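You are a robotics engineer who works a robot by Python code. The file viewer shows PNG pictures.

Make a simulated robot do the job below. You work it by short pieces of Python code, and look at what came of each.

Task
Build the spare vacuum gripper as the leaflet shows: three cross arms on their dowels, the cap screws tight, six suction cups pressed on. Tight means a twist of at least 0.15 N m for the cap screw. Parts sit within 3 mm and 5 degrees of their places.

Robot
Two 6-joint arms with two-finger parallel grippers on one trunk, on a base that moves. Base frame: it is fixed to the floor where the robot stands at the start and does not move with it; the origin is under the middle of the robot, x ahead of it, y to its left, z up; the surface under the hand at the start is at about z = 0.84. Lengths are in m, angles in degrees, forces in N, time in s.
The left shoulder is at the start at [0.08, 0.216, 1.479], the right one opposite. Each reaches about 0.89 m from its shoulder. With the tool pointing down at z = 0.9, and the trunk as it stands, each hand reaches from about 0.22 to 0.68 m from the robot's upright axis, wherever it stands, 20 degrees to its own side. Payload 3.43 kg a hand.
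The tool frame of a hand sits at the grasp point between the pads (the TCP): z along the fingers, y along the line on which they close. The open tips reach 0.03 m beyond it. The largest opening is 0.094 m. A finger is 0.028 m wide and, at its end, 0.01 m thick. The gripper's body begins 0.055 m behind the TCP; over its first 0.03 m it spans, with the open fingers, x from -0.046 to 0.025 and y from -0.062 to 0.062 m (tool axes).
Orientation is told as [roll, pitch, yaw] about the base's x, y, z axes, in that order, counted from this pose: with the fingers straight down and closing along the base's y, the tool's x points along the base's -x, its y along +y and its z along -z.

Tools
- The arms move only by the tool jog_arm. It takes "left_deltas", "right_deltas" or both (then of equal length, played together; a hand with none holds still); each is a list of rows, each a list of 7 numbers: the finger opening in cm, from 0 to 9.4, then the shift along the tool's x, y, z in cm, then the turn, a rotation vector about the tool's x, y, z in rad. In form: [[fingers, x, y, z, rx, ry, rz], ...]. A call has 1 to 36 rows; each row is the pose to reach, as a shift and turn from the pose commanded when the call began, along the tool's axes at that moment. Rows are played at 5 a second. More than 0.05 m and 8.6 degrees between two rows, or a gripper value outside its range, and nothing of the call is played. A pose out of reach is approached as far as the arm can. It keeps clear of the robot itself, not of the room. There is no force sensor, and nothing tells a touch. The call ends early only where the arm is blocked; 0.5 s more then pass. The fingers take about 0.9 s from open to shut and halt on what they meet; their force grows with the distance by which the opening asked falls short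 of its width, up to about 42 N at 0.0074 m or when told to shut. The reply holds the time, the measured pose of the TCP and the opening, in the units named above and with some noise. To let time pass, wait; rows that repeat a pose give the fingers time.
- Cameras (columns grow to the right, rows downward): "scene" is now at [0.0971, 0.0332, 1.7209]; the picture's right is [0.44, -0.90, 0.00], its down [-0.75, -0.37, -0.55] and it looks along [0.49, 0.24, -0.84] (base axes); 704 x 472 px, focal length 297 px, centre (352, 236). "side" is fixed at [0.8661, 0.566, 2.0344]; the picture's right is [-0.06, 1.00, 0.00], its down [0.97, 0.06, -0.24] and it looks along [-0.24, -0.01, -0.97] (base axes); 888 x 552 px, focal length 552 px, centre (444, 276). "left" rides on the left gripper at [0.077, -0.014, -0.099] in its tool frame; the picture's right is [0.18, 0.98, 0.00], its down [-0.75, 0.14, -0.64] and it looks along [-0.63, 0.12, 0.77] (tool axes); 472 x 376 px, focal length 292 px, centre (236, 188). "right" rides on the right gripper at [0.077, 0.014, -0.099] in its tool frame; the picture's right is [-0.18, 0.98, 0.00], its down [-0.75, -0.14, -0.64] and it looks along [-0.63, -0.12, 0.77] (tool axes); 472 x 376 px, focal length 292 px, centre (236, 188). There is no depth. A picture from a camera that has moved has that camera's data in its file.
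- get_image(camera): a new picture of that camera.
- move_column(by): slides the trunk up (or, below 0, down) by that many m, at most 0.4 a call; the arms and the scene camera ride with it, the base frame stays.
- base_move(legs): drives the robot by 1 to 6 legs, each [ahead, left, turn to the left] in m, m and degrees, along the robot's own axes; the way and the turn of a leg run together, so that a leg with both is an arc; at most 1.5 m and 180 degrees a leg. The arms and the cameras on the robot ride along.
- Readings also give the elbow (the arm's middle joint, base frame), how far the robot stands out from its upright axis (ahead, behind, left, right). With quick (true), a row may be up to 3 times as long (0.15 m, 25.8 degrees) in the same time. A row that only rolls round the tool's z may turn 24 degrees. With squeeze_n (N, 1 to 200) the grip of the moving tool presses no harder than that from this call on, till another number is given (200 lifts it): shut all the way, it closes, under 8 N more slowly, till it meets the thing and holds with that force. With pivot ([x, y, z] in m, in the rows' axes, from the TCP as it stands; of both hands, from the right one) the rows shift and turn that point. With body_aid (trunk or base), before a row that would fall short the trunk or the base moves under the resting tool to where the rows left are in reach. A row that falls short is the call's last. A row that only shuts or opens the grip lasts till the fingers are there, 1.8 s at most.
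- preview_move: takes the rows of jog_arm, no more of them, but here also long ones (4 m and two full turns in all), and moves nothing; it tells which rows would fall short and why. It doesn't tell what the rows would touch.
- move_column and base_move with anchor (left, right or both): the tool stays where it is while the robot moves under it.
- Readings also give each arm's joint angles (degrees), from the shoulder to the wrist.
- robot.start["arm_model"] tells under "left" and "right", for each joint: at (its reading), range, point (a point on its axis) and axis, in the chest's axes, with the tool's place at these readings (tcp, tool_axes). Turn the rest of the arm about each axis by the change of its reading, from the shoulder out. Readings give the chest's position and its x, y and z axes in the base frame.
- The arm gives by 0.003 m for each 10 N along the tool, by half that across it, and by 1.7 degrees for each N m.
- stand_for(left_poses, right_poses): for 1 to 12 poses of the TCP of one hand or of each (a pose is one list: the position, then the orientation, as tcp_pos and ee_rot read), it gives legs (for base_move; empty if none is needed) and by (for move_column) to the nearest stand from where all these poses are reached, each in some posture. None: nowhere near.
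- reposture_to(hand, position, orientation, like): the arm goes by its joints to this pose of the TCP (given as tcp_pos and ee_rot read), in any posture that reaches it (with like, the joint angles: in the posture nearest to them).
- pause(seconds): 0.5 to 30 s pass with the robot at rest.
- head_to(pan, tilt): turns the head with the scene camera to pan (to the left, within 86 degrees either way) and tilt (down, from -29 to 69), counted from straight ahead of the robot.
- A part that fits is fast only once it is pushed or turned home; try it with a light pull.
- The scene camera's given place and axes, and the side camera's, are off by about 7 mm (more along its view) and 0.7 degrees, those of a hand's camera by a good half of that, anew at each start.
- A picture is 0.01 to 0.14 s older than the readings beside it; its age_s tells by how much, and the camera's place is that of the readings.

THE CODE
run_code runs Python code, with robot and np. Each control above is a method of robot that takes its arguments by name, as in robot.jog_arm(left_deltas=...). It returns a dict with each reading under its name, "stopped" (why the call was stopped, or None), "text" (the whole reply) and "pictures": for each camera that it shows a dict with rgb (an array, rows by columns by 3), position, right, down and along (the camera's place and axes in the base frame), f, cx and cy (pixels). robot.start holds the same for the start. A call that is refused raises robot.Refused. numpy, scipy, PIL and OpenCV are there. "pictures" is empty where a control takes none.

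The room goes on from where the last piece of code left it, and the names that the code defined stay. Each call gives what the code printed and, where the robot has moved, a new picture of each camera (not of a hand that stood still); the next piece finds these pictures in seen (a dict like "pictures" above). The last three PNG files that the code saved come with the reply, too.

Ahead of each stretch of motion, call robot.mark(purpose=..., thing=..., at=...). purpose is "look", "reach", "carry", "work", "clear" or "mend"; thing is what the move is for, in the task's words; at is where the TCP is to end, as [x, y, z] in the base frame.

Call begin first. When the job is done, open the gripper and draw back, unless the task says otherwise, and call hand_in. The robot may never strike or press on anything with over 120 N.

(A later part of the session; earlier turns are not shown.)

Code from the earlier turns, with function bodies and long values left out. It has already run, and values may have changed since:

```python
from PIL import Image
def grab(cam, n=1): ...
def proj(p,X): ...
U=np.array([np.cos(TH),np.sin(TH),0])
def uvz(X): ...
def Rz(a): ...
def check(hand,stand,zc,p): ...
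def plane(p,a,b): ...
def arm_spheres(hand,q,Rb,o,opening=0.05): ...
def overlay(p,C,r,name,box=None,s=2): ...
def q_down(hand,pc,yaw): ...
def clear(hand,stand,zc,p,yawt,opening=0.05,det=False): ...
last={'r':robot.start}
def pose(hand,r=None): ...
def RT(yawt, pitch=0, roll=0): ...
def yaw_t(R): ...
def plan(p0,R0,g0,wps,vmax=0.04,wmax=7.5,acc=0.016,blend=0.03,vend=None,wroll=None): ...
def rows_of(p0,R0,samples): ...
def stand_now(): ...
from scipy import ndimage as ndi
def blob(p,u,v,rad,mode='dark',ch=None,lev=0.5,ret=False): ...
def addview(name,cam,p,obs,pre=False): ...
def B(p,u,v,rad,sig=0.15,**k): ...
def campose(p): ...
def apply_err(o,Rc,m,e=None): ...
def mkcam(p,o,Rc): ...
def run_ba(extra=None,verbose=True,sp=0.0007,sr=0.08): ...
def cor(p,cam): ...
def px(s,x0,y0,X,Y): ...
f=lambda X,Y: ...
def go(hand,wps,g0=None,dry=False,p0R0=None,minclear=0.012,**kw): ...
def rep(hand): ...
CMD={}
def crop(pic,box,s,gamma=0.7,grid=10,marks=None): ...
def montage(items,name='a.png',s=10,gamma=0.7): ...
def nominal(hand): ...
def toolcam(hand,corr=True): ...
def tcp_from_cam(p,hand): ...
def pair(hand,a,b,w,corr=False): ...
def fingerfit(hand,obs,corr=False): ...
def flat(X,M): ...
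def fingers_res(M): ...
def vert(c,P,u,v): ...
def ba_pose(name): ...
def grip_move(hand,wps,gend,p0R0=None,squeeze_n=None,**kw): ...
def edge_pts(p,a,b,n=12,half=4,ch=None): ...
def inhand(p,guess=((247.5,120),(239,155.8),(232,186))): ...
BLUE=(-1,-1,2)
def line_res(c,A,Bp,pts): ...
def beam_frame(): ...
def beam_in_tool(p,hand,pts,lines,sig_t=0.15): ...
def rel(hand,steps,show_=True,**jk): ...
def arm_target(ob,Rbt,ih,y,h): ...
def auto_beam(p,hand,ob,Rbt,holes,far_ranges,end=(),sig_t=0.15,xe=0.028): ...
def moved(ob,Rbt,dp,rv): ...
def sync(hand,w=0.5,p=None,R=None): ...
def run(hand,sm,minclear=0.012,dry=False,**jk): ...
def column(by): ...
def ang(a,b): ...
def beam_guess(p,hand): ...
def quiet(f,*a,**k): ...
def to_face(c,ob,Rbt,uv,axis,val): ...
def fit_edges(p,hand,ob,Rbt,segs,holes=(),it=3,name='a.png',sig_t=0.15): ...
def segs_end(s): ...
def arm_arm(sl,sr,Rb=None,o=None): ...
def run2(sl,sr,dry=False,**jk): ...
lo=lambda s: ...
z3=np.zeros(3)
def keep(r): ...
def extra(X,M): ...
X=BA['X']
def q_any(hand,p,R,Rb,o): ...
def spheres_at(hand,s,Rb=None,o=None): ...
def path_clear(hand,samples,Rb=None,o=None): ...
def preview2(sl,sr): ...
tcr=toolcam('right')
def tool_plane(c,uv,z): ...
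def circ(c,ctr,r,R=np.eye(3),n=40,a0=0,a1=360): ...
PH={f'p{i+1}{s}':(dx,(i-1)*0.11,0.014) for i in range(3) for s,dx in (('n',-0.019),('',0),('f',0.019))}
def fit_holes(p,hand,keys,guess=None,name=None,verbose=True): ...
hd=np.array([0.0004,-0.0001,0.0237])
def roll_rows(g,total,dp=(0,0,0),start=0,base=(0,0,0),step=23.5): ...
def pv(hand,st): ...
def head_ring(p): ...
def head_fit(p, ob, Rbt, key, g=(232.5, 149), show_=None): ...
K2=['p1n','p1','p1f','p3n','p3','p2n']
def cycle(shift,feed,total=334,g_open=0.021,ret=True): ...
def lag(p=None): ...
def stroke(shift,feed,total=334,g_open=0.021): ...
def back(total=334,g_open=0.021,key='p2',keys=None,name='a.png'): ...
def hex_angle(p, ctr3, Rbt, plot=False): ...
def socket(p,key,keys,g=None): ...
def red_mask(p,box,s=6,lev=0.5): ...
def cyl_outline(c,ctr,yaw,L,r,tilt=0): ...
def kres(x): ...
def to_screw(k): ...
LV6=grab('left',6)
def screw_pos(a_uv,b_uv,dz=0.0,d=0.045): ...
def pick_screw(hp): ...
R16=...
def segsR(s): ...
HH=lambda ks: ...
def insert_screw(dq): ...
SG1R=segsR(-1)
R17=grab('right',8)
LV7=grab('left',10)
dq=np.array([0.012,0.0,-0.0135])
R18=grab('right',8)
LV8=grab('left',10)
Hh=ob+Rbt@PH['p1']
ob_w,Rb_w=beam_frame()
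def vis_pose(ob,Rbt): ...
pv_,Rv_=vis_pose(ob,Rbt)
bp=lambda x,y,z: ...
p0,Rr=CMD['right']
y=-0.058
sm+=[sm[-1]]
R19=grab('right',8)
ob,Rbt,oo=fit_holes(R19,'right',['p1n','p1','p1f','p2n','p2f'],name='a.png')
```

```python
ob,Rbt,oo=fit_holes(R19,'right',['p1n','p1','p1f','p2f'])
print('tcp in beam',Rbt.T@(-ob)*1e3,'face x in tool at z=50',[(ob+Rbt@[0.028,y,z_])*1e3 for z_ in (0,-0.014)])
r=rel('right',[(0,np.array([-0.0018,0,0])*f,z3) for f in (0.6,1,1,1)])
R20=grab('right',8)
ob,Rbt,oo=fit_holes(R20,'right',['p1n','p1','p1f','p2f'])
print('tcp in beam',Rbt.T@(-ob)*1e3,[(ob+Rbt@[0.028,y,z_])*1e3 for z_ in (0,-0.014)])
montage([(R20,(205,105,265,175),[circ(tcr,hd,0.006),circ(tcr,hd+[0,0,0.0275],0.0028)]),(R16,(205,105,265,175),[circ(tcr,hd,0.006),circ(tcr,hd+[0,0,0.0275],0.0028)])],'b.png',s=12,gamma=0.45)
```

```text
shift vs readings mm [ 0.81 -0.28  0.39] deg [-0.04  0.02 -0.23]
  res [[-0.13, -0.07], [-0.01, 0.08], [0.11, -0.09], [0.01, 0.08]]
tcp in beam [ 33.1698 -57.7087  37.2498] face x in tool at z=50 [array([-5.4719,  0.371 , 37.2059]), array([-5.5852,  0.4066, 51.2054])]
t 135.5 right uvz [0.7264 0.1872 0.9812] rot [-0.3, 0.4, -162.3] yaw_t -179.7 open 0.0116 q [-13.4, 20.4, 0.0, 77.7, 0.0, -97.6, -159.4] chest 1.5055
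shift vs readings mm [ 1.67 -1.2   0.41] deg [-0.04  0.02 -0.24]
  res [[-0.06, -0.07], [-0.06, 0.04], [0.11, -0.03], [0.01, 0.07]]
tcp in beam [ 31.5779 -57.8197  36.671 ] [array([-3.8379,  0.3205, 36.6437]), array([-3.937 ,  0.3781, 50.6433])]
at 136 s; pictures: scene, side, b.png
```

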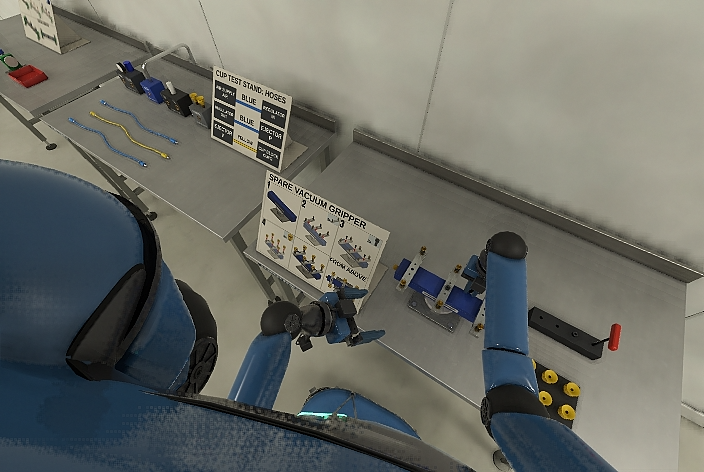

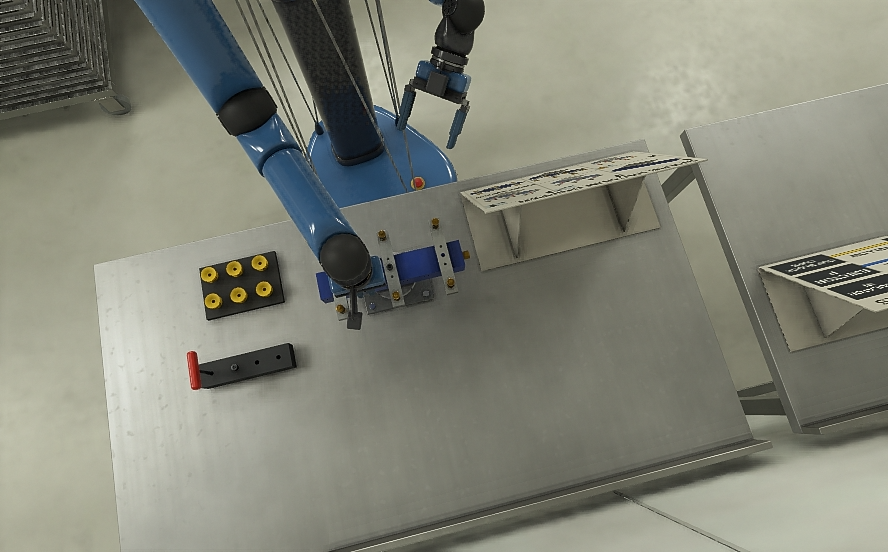

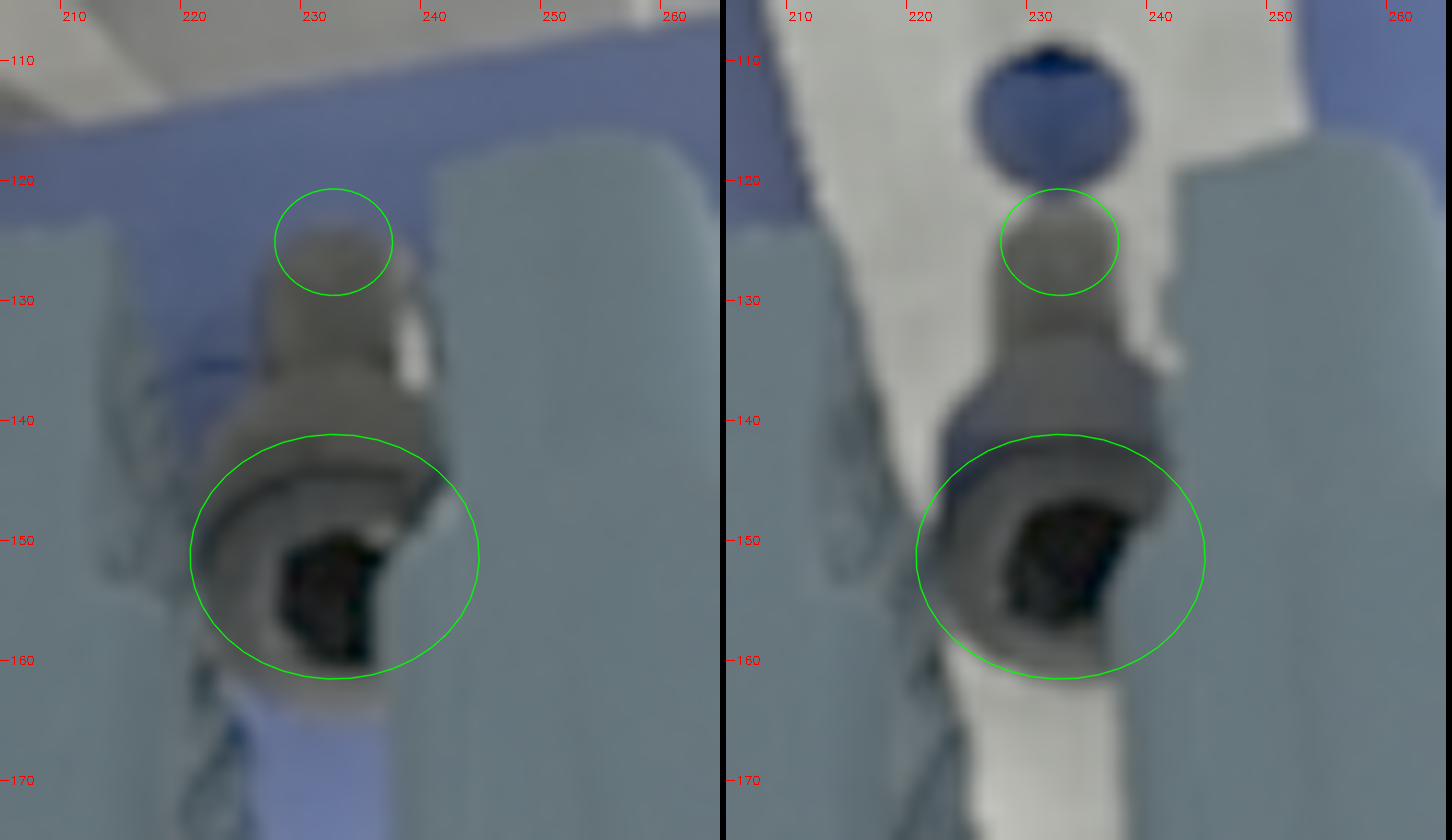

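```python
pv_,Rv_=vis_pose(ob,Rbt);print(uvz(pv_),uvz(CMD['right'][0]))
CMD['right']=(CMD['right'][0]+0.6*((pv_-0.0015*U)-CMD['right'][0]),CMD['right'][1])
p0,Rr=CMD['right']
sm=plan(p0,Rr,0,[(bp(0.037,y,0.037),Rr,0),(bp(0.036,y,0.076),Rr,0),(bp(0.0008,-0.11,0.076),Rr,0),(bp(0.0008,-0.11,0.0695),Rr,0)],blend=0.005,vmax=0.022,acc=0.008,vend=0.002)
sm+=[sm[-1]]*2
robot.mark(purpose='carry',thing='second cap screw',at=[X['h1'][0],X['h1'][1],0.997])
r=run('right',sm)
def look_screw(key,segs,hk,lbox):
    p=grab('right',8);lv=grab('left',10)
    ob,Rbt=fit_edges(p,'right',*beam_guess(p,'right'),segs,HH(hk),it=4,name=None)
    Hh=ob+Rbt@PH[key];print('hole in tool',Hh*1e3,Rbt[:,2])
    montage([(p,(205,105,265,175),[circ(tcr,Hh,0.0043),circ(tcr,hd,0.006),circ(tcr,hd+[0,0,0.0275],0.0028)])],'a.png',s=14,gamma=0.5)
    montage([(lv,lbox)],'b.png',s=18,gamma=0.7)
    return p,lv,ob,Rbt,Hh
R21,LV9,ob,Rbt,Hh=look_screw('p1',SG1R,['p1f','p2n','p2f'],(165,85,200,125))
```

```text
[0.7258 0.1874 0.982 ] [0.7236 0.1872 0.9811]
{'n': 11, 'clear': 0.189, 'row': 0, 'sph': 31, 'elbow': (77, 94), 'q6min': -108.0, 'q7': (-165, -160)}
t 137.8 right uvz [0.6963 0.1342 1.0136] rot [-0.1, -0.2, -162.3] yaw_t -179.7 open 0.0116 q [-8.2, 13.9, 0.0, 92.7, 0.1, -106.7, -164.6] chest 1.5055
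shift vs readings mm [ 1.48 -1.01  0.12] deg [-0.1  -0.34 -0.13]
  res [[-0.06, -0.58], [-0.04, -0.06], [-0.03, 0.03], [0.08, 0.05, 0.19], [0.05, 0.0, -0.11], [0.27, 0.25, 0.26], [0.22, 0.26, 0.3]]
hole in tool [-0.5697 -1.0652 54.191 ] [-0.0096 -0.0018 -1.    ]
at 138 s; pictures: scene, right, side, a.png, b.png
```

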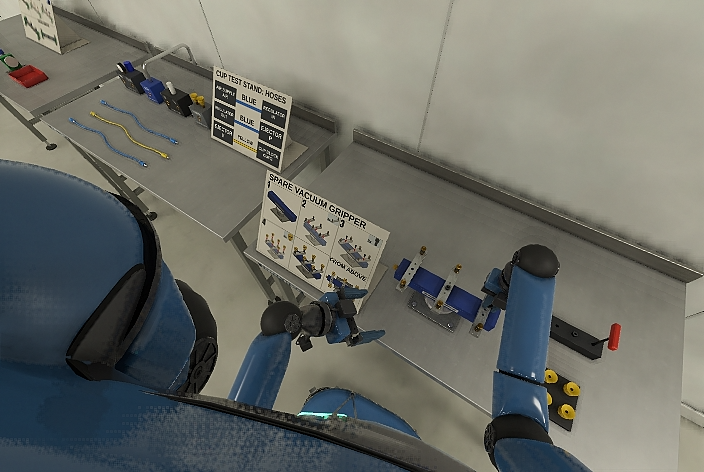

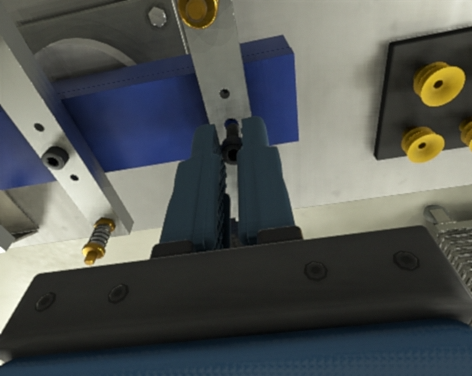

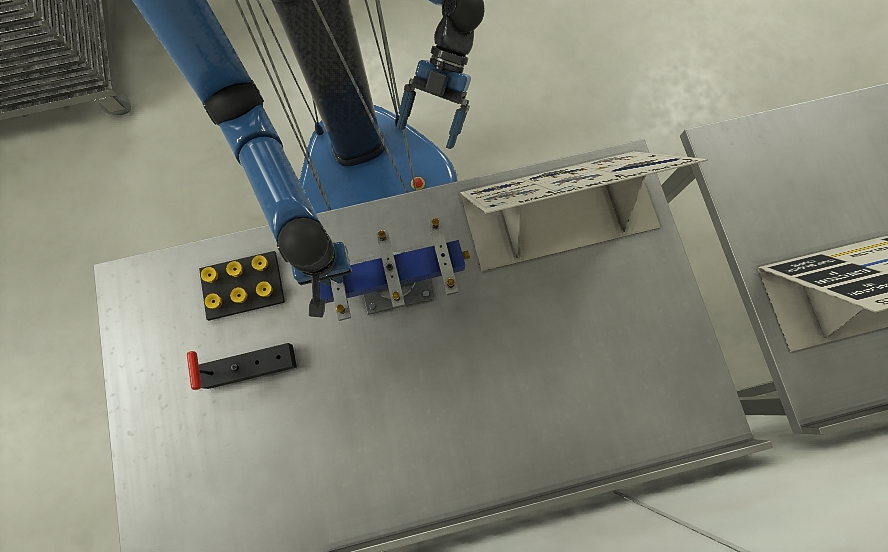

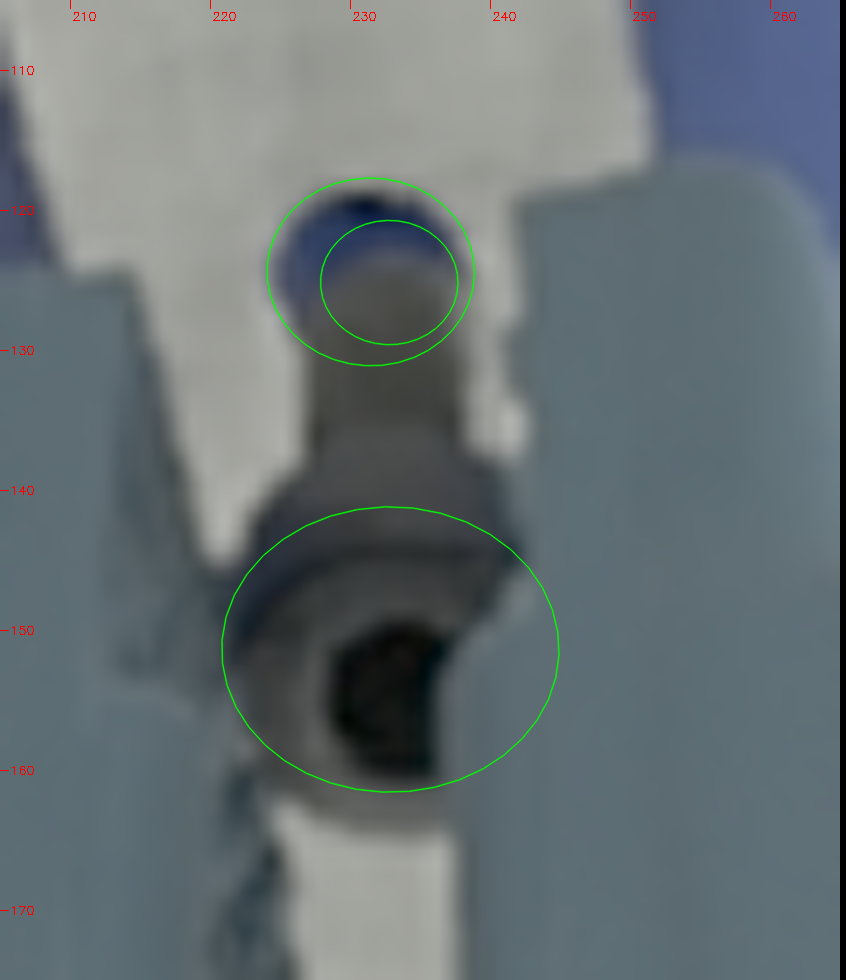

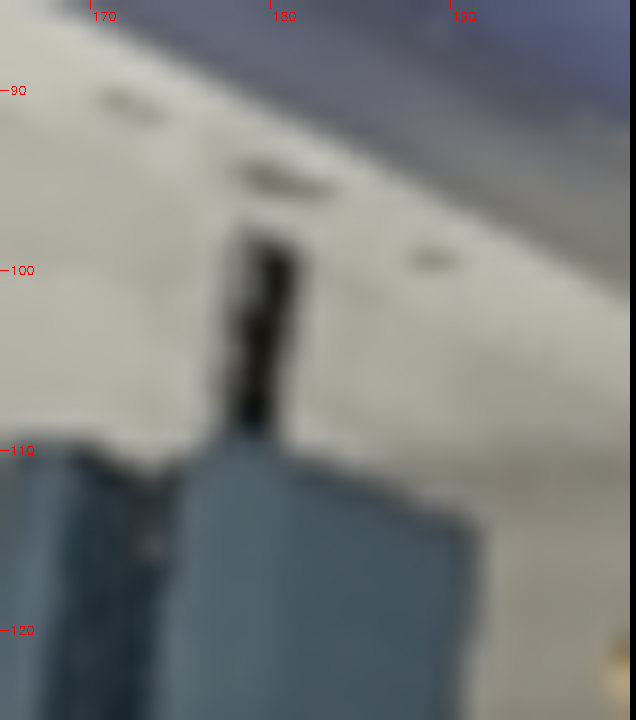

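```python
dq=np.array([-0.0003,-0.0008,0.0073])
r=rel('right',[(0,dq*[a,a,f],z3) for a,f in ((0.8,0.15),(1,0.35),(1,0.6),(1,0.85),(1,1),(1,1))])
R22,LV10,ob,Rbt,Hh=look_screw('p1',SG1R,['p2n','p2f'],(165,85,200,125))
```

```text
t 139.1 right uvz [0.6967 0.1359 1.0065] rot [-0.2, -0.2, -162.4] yaw_t -179.8 open 0.0116 q [-8.5, 13.7, 0.0, 91.6, 0.1, -105.4, -164.3] chest 1.5055
shift vs readings mm [ 1.27 -0.74  1.39] deg [ 0.01 -0.08 -0.08]
  res [[-0.11, -0.08], [0.03, -0.07], [0.0, 0.01, 0.11], [-0.03, -0.01, 0.09], [-0.11, -0.14, -0.13], [0.27, 0.27, 0.41]]
hole in tool [ 0.2291  0.8261 46.8083] [-0.0043  0.     -1.    ]
at 139 s; pictures: scene, right, side, a.png, b.png
```

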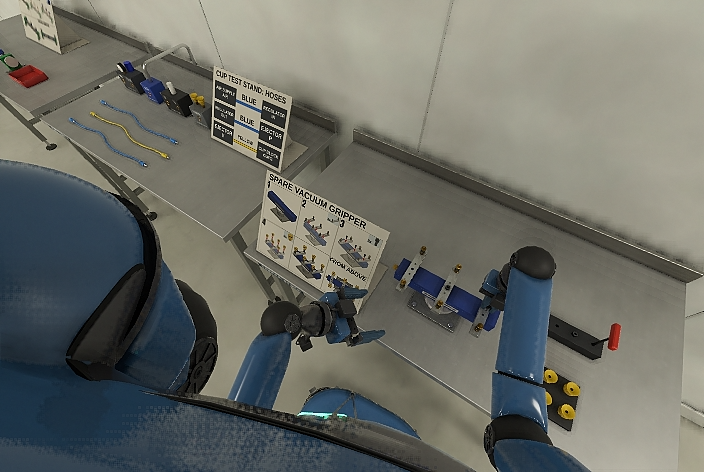

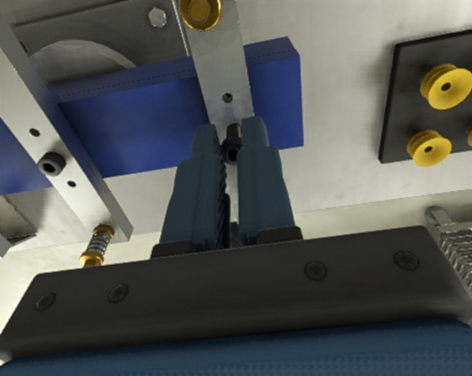

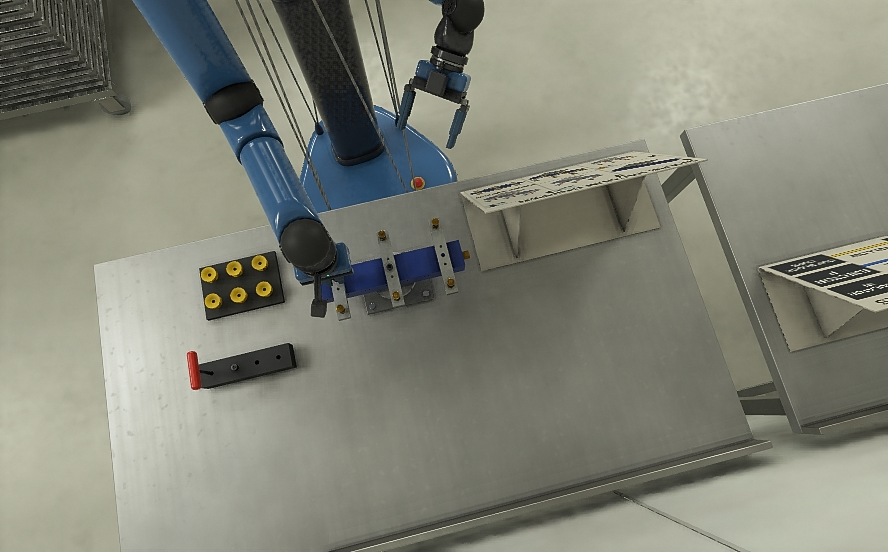

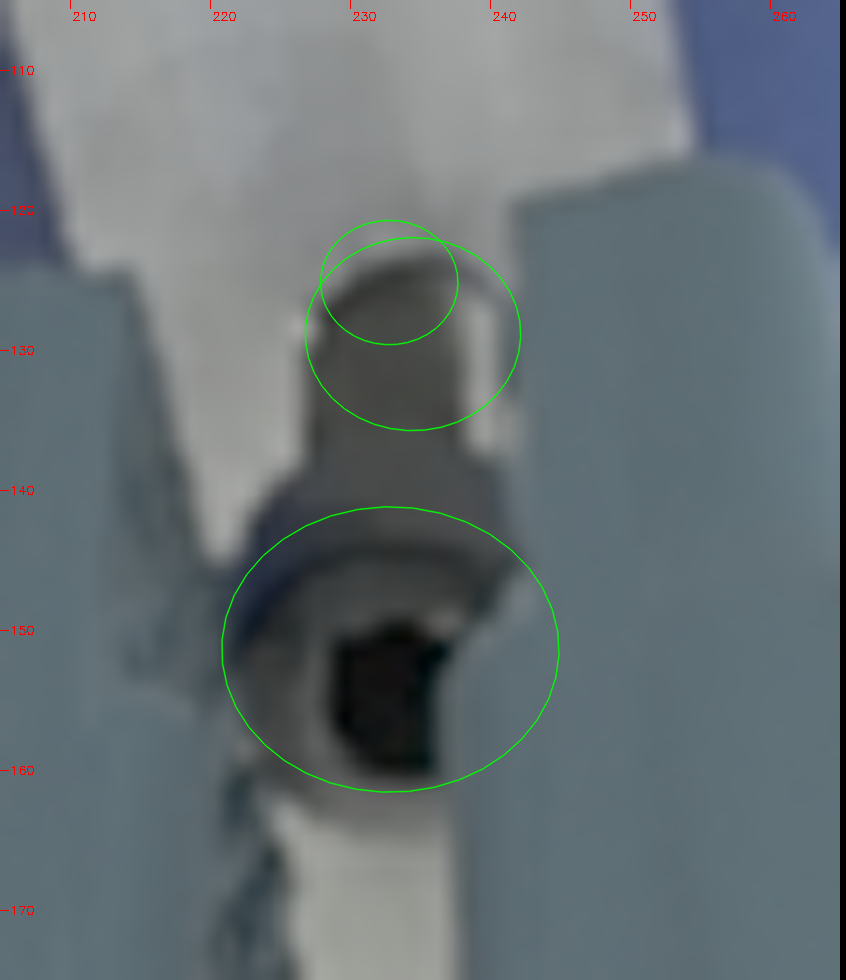

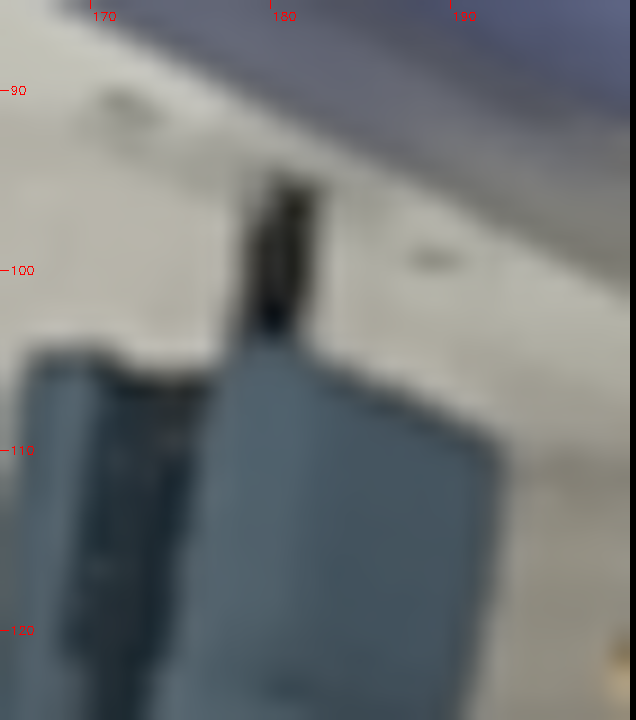

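```python
import inspect
print(PH, K2, hd)
print(last['r']['text'])
p,lv,ob,Rbt,Hh=look_screw('p1',segsR(-1),['p1n'],(160,70,205,125))
```

```text
{'p1n': (-0.019, -0.11, 0.014), 'p1': (0, -0.11, 0.014), 'p1f': (0.019, -0.11, 0.014), 'p2n': (-0.019, 0.0, 0.014), 'p2': (0, 0.0, 0.014), 'p2f': (0.019, 0.0, 0.014), 'p3n': (-0.019, 0.11, 0.014), 'p3': (0, 0.11, 0.014), 'p3f': (0.019, 0.11, 0.014)} ['p1n', 'p1', 'p1f', 'p3n', 'p3', 'p2n'] [ 0.0004 -0.0001  0.0237]
clock: 139.1
left_tcp_pos: [0.3288, 0.5054, 1.0762]
left_ee_rot: [0.3, -52.2, -18.8]
left_opening: 0.0925
left_joint angles: [9.3, -39.1, 0.0, 135.8, 43.3, -66.1, -59.8]
left_elbow: [-0.0909, 0.3775, 1.198]
right_tcp_pos: [0.6242, 0.338, 1.0065]
right_ee_rot: [-0.2, -0.2, -162.4]
right_opening: 0.0116
right_joint angles: [-8.5, 13.7, 0.0, 91.6, 0.1, -105.4, -164.3]
right_elbow: [0.3606, 0.1642, 1.1634]
right joints allow a turn about the tool's z of: [330.0, 0.0]
trunk travel left (down, up): [-0.838, 0.002]
robot x, y, heading: [0.0935, 0.2576, 24.7]
stands out: [0.615, 0.407, 0.358, 0.316]
chest position: [0.0943, 0.2611, 1.5055]
chest axes: [[0.9075, 0.42, -0.0001], [-0.42, 0.9075, 0.0], [0.0001, 0.0001, 1.0]]
head pan, tilt: [26.4, 56.9]
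shift vs readings mm [ 4.76 -1.92 -2.05] deg [-0.51  1.22 -0.51]
  res [[4.65, 2.95], [0.06, -0.16, -0.31], [0.75, 0.71, 0.65], [-0.86, -0.99, -1.07], [-1.38, -1.55, -1.6]]
hole in tool [ 3.2267 -0.4866 42.3553] [ 0.0185 -0.0091 -0.9998]
at 139 s; pictures: a.png, b.png
```

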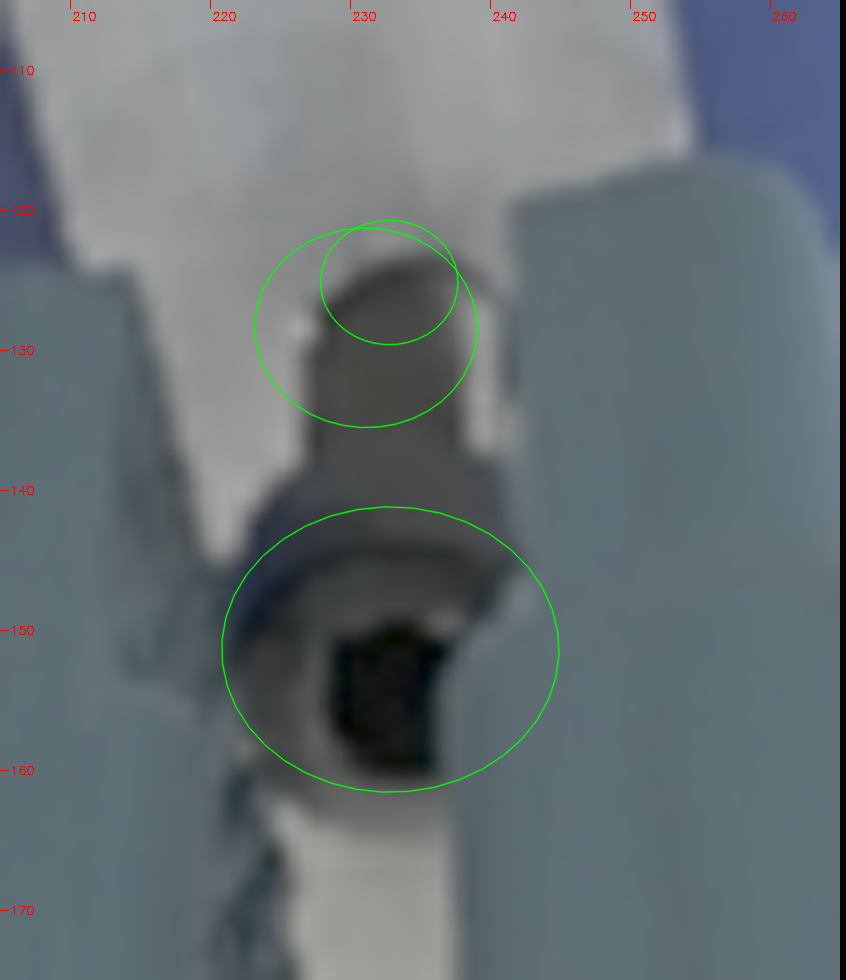

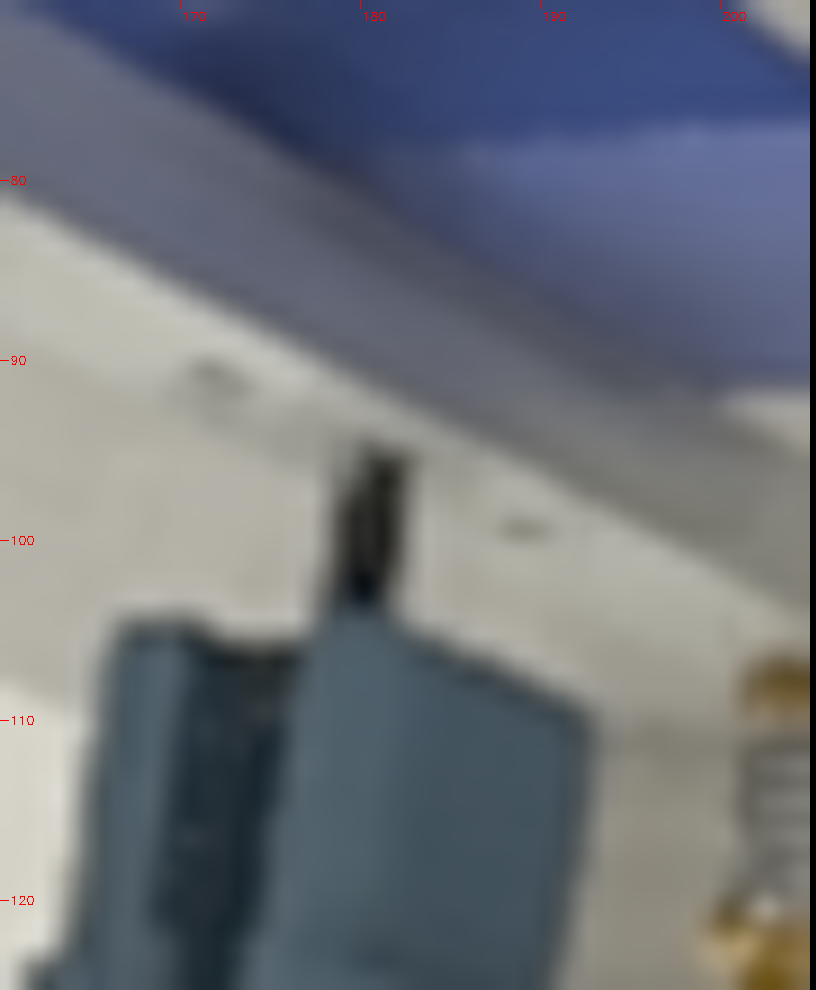

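```python
print(SG1R)
for hk in ([],['p1f'],['p2n'],['p2n','p1f']):
    try:
        ob,Rbt=fit_edges(p,'right',*beam_guess(p,'right'),SG1R,HH(hk),it=4,name='a.png')
        print(hk,(ob+Rbt@PH['p1'])*1e3,Rbt[:,2])
    except Exception as e: print(e)
```

```text
[((-0.028, -0.06, 0), (-0.028, -0.03, 0), (-1, -1, 2), 0.15), ((-0.024, -0.15, 0), (0.024, -0.15, 0), (-1, -1, 2), 0.15), ((0.028, -0.147, -0.04), (0.028, -0.137, -0.04), (-1, -1, 2), 0.35), ((0.028, -0.08, -0.04), (0.028, -0.058, -0.04), (-1, -1, 2), 0.35)]
shift vs readings mm [ 1.71 -0.83  0.97] deg [-0.02  0.01 -0.2 ]
  res [[0.03, 0.0, 0.07], [0.05, 0.0, 0.02], [0.02, -0.07, -0.09], [0.16, 0.07, 0.14]]
[] [ 0.4518  0.7287 46.332 ] [-0.0028 -0.0005 -1.    ]
shift vs readings mm [ 1.57 -0.84  1.1 ] deg [-0.09 -0.32 -0.29]
  res [[-0.12, -0.57], [0.14, 0.06, 0.08], [0.14, 0.0, -0.09], [0.37, 0.25, 0.21], [0.27, 0.15, 0.18]]
['p1f'] [ 0.056   0.6972 46.3268] [-0.0085 -0.0018 -1.    ]
shift vs readings mm [ 1.27 -0.73  1.42] deg [ 0.01 -0.06 -0.08]
  res [[-0.1, -0.12], [-0.02, -0.0, 0.08], [-0.03, -0.01, 0.09], [-0.06, -0.13, -0.13], [0.32, 0.29, 0.38]]
['p2n'] [ 0.2304  0.8335 46.8453] [-0.004  0.    -1.   ]
shift vs readings mm [ 1.24 -0.79  1.46] deg [-0.11 -0.37 -0.19]
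  res [[-0.09, -0.1], [-0.04, -0.57], [0.1, 0.06, 0.09], [0.08, 0.01, -0.02], [0.28, 0.18, 0.15], [0.38, 0.31, 0.36]]
['p2n', 'p1f'] [-0.0784  0.7467 46.6503] [-0.0093 -0.002  -1.    ]
at 139 s; pictures: a.png
```

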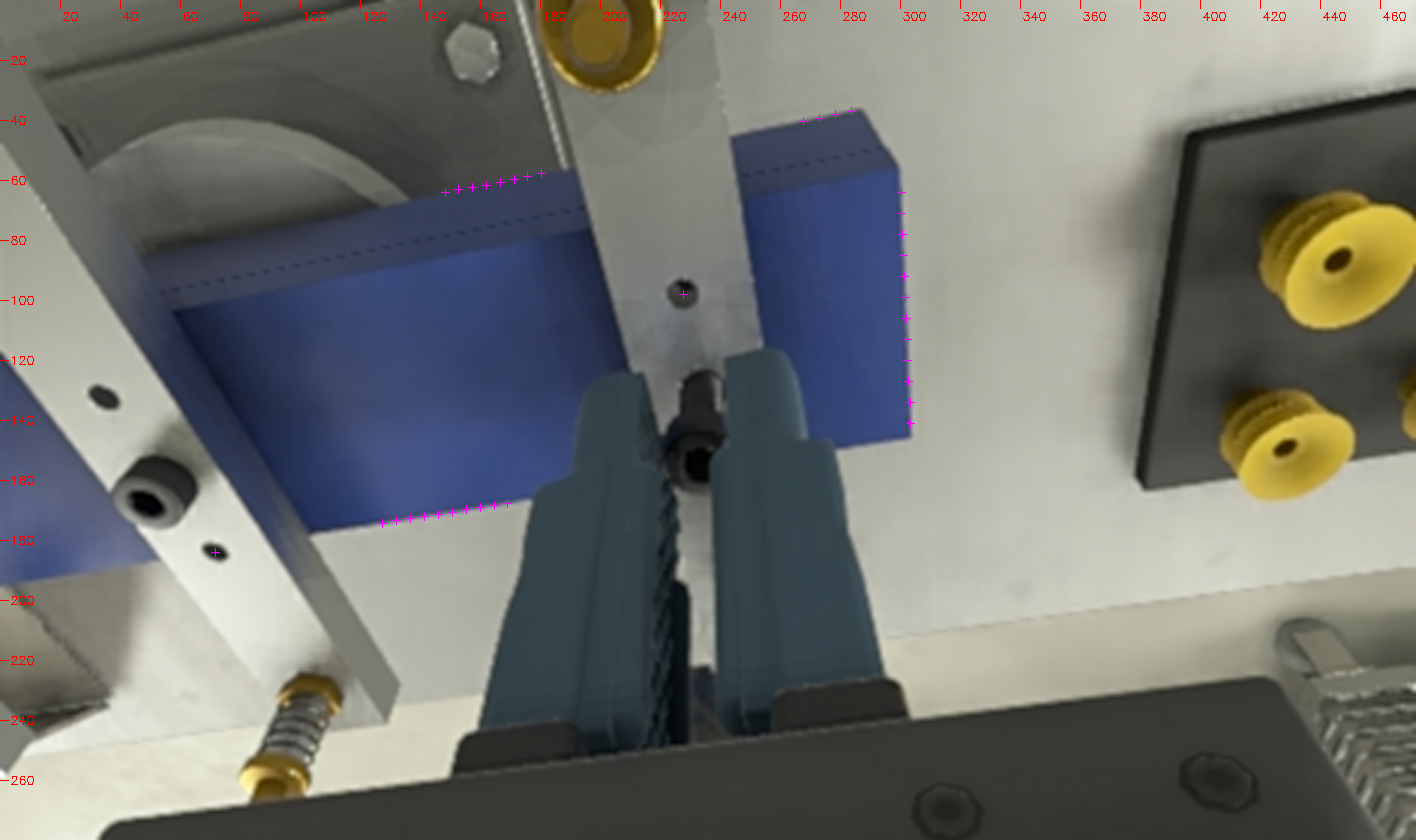

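```python
robot.mark(purpose='carry',thing='second cap screw',at=[0.6242,0.338,0.995])
s=np.array([0.0003,0.0008,0])
rel('right',[(0,s*0.8+[0,0,0.0015],z3),(0,s+[0,0,0.005],z3),(0,s+[0,0,0.0085],z3),(0,s+[0,0,0.011],z3),(0,s+[0,0,0.0122],z3),(0,s+[0,0,0.0122],z3)])
p,lv,ob,Rbt,Hh=look_screw('p1',SG1R,['p2n'],(160,70,205,125))
```

```text
t 140.9 right uvz [0.6956 0.1356 0.9936] rot [-0.2, -0.1, -162.3] yaw_t -179.7 open 0.0113 q [-8.3, 13.3, 0.0, 90.0, 0.1, -103.4, -164.5] chest 1.5055
shift vs readings mm [ 0.49 -0.06  1.53] deg [ 0.   -0.06 -0.05]
  res [[-0.1, -0.05], [-0.0, -0.02, 0.07], [-0.12, -0.01, -0.12], [-0.13, -0.15, -0.19], [0.34, 0.34, 0.36]]
hole in tool [-0.0681 -0.0405 35.1094] [-0.0037  0.0004 -1.    ]
at 141 s; pictures: scene, right, side, a.png, b.png
```

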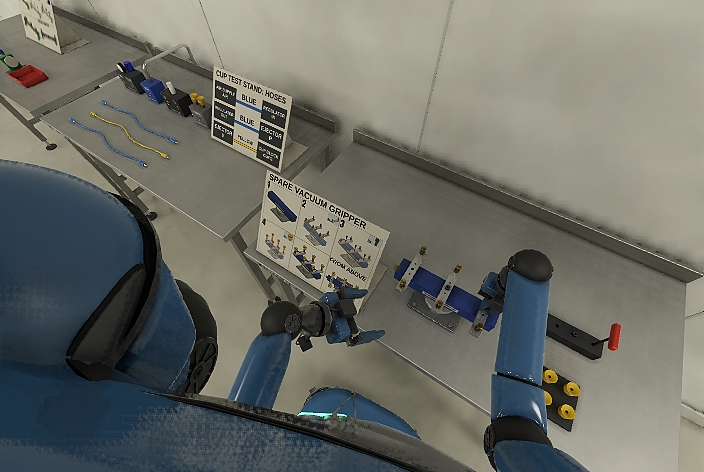

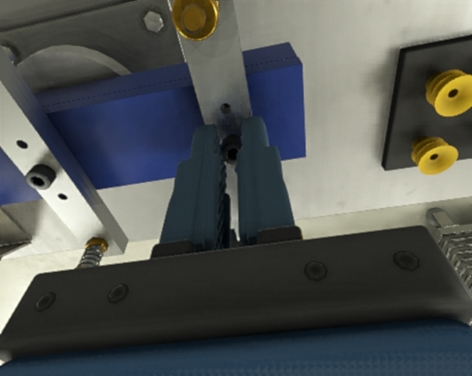

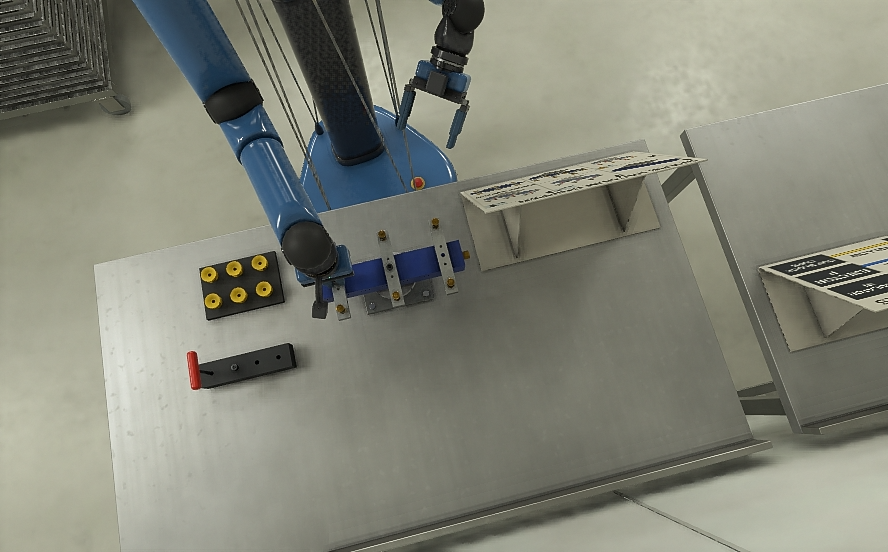

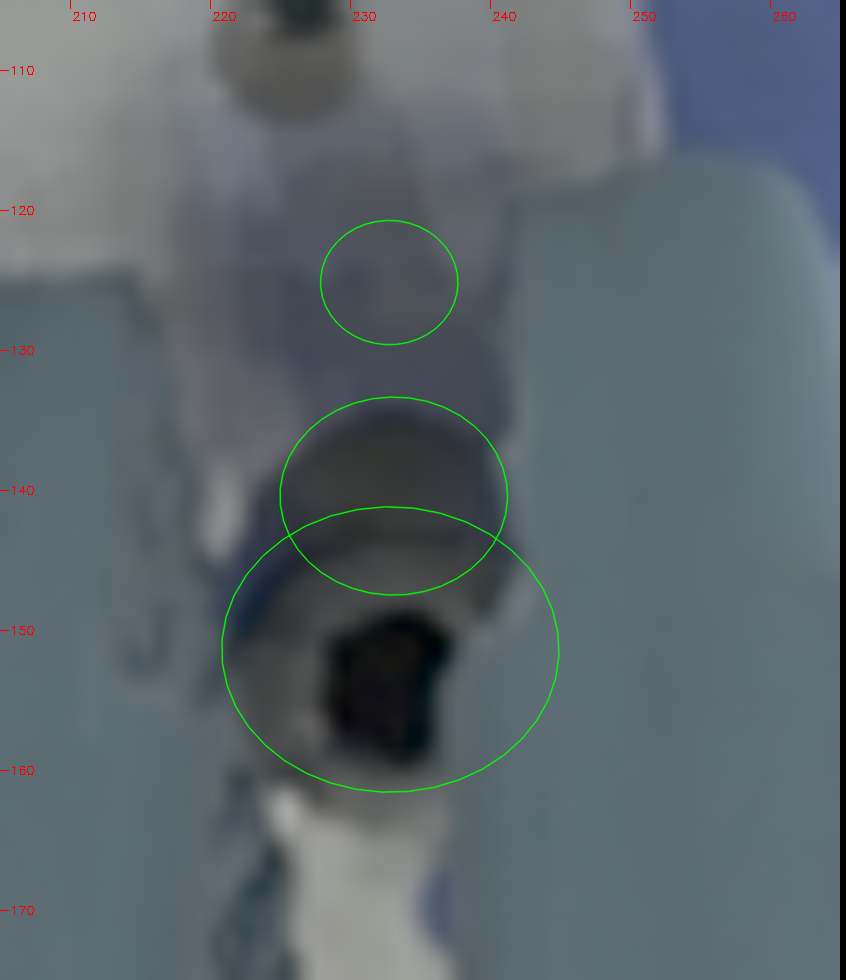

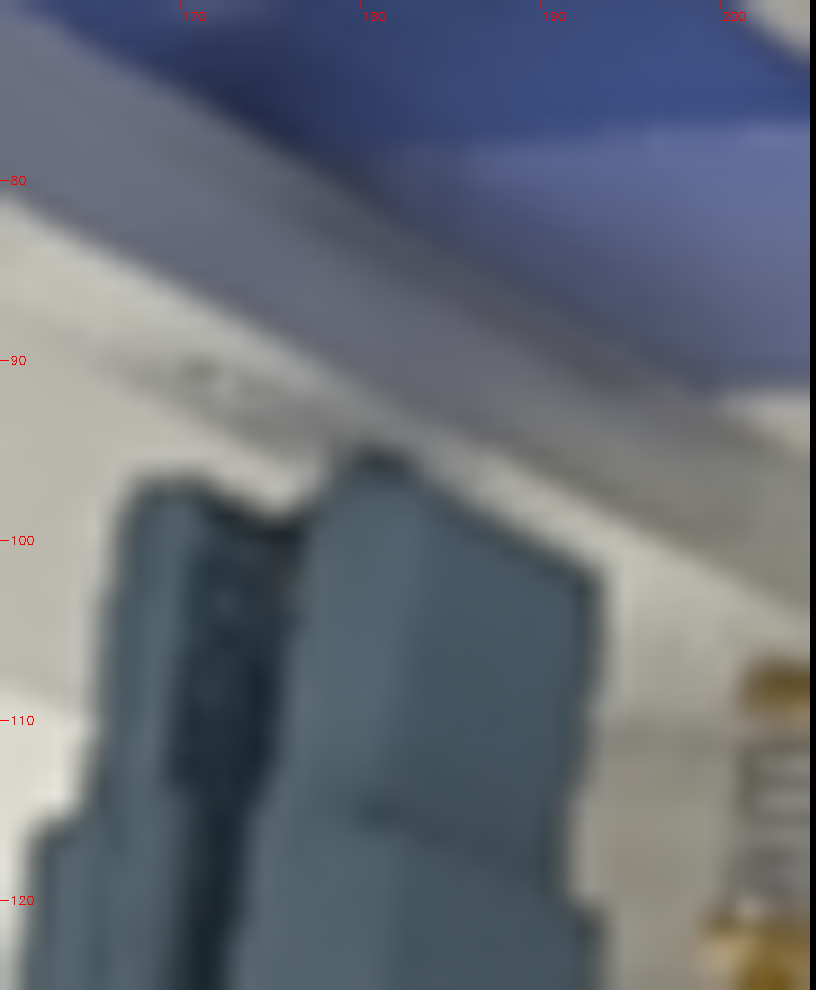

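```python
robot.mark(purpose='work',thing='second cap screw',at=[0.6242,0.338,0.993])
st=[(0,np.array([0,0,0.0008]),z3)]+roll_rows(0,331,(0,0,0.0010),base=(0,0,0.0008))
rel('right',st+[st[-1]])
p=grab('right',6);print('lag',lag(p))
ob,Rbt=beam_guess(p,'right');print((ob+Rbt@PH['p1'])*1e3)
Image.fromarray(crop(p,(0,0,472,280),3,0.8,20,[proj(tcr,ob+Rbt@np.array(PH[k])) for k in PH])).save('a.png')
montage([(p,(205,105,265,175),[circ(tcr,hd,0.006)])],'b.png',s=10,gamma=0.5)
```

```text
t 144.6 right uvz [0.6959 0.1355 0.9924] rot [-0.1, 0.2, -133.8] yaw_t -151.2 open 0.0113 q [-8.3, 13.0, 0.0, 90.2, 0.2, -102.9, 166.9] chest 1.5065
lag [-0.5  -0.36]
[-1.8409 -0.5634 33.1183]
at 145 s; pictures: scene, right, side, a.png, b.png
```

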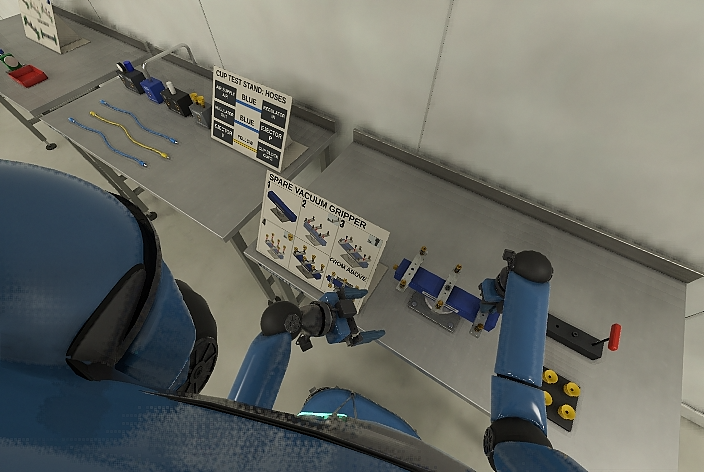

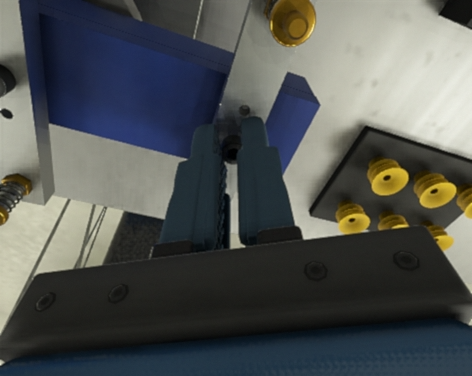

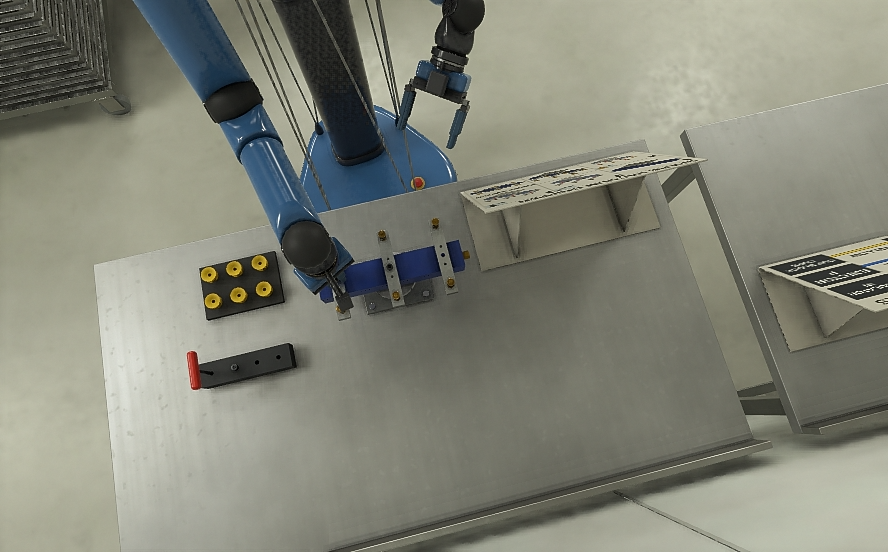

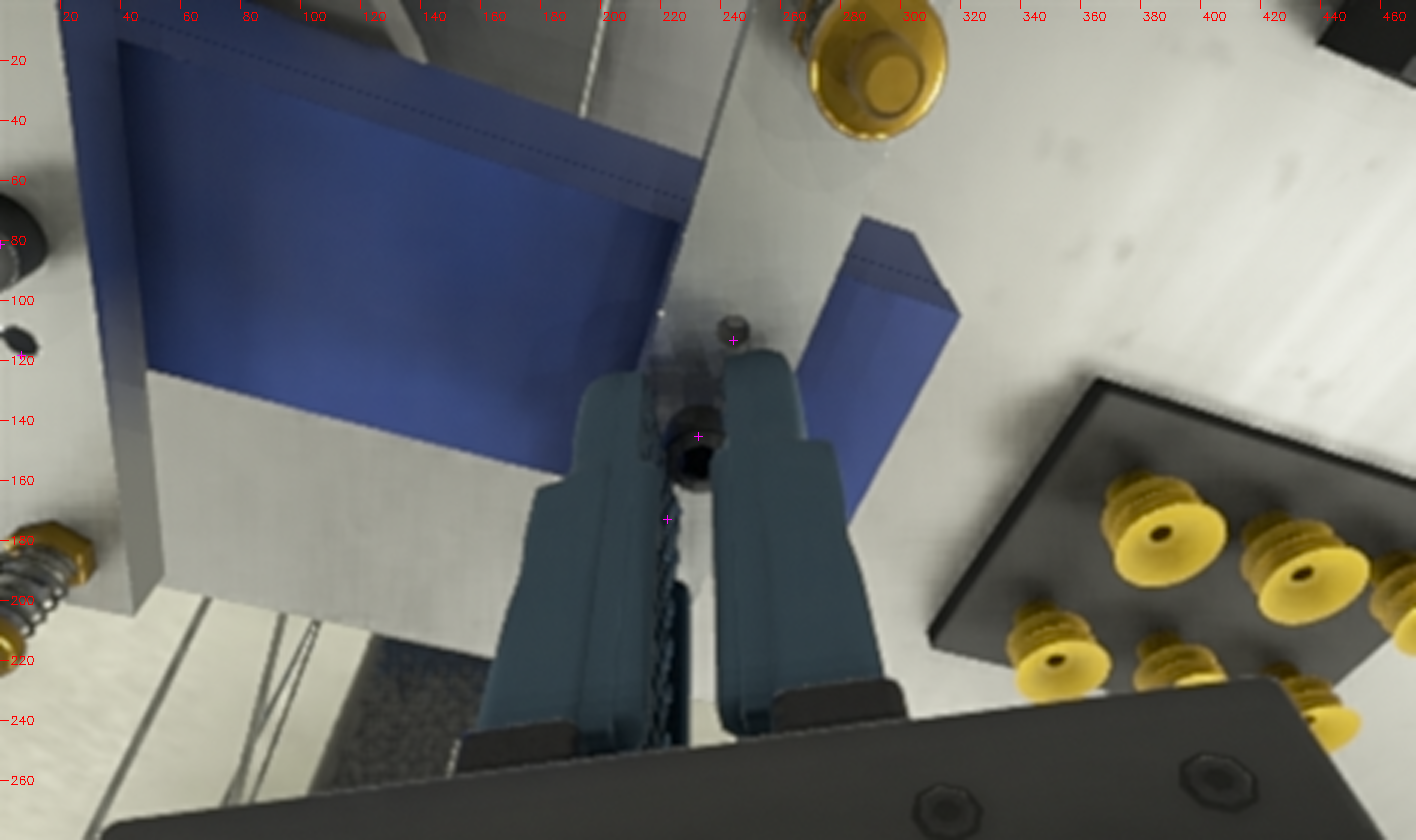

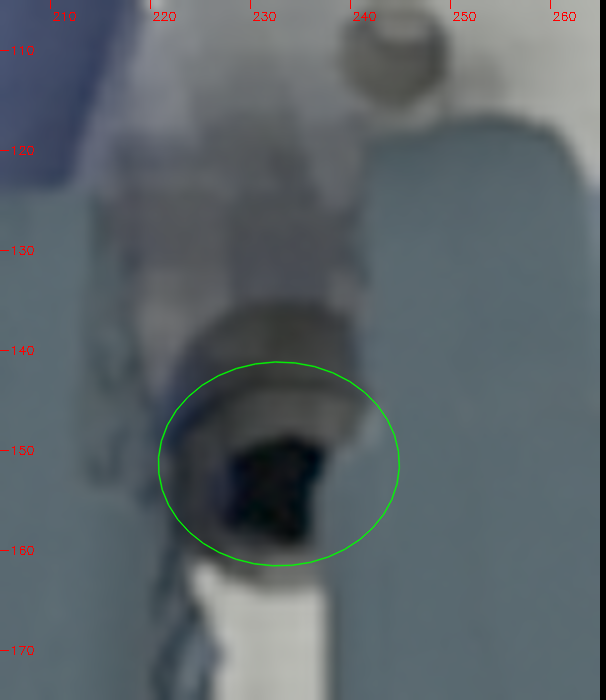

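```python
def back2(total,relieve,lift=0.0,g_open=0.021):
    b=np.array([0,0,-relieve])
    st=([(0,b,z3)] if relieve>0 else [])+[(g_open,b,z3)]+roll_rows(g_open,-total,(0,0,-lift),base=b)
    rel('right',st+[st[-1]],show_=False);print('q7',last['r']['right_joint angles'][6],'t',last['r']['clock'])
def meas_head(key,segs,hk,name='a.png'):
    p=grab('right',6)
    ob,Rbt=fit_edges(p,'right',*beam_guess(p,'right'),segs,HH(hk),it=4,name=None)
    Hh=ob+Rbt@PH[key]
    g=min([proj(tcr,Hh+Rbt[:,2]*x) for x in np.linspace(0.008,0.014,7)],key=lambda q:ndi.gaussian_filter(p['rgb'].mean(2),2)[int(q[1]),int(q[0])])
    hh,Hh=head_fit(p,ob,Rbt,key,g=g,show_=name)
    print('hex',hex_angle(p,Hh+Rbt[:,2]*hh,Rbt))
    return p,hh,Hh
back2(331,0.0015,0.0015)
p,hh,Hh=meas_head('p1',SG1R,['p2n'])
```

```text
q7 -164.7 t 148.7
shift vs readings mm [ 2.43 -1.43 -0.22] deg [ 0.03 -0.07  0.03]
  res [[-0.1, -0.16], [0.18, 0.0, 0.01], [-0.03, -0.01, 0.07], [-0.2, -0.15, -0.13], [0.28, 0.33, 0.38]]
socket px [231.85 150.11] top height mm 11.8 miss px 0.75 hole in tool [ 0.66 -0.98 36.82]
hex (np.float64(28.796298641085112), np.float64(0.13309758302197744))
at 149 s; pictures: scene, right, side, a.png
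```

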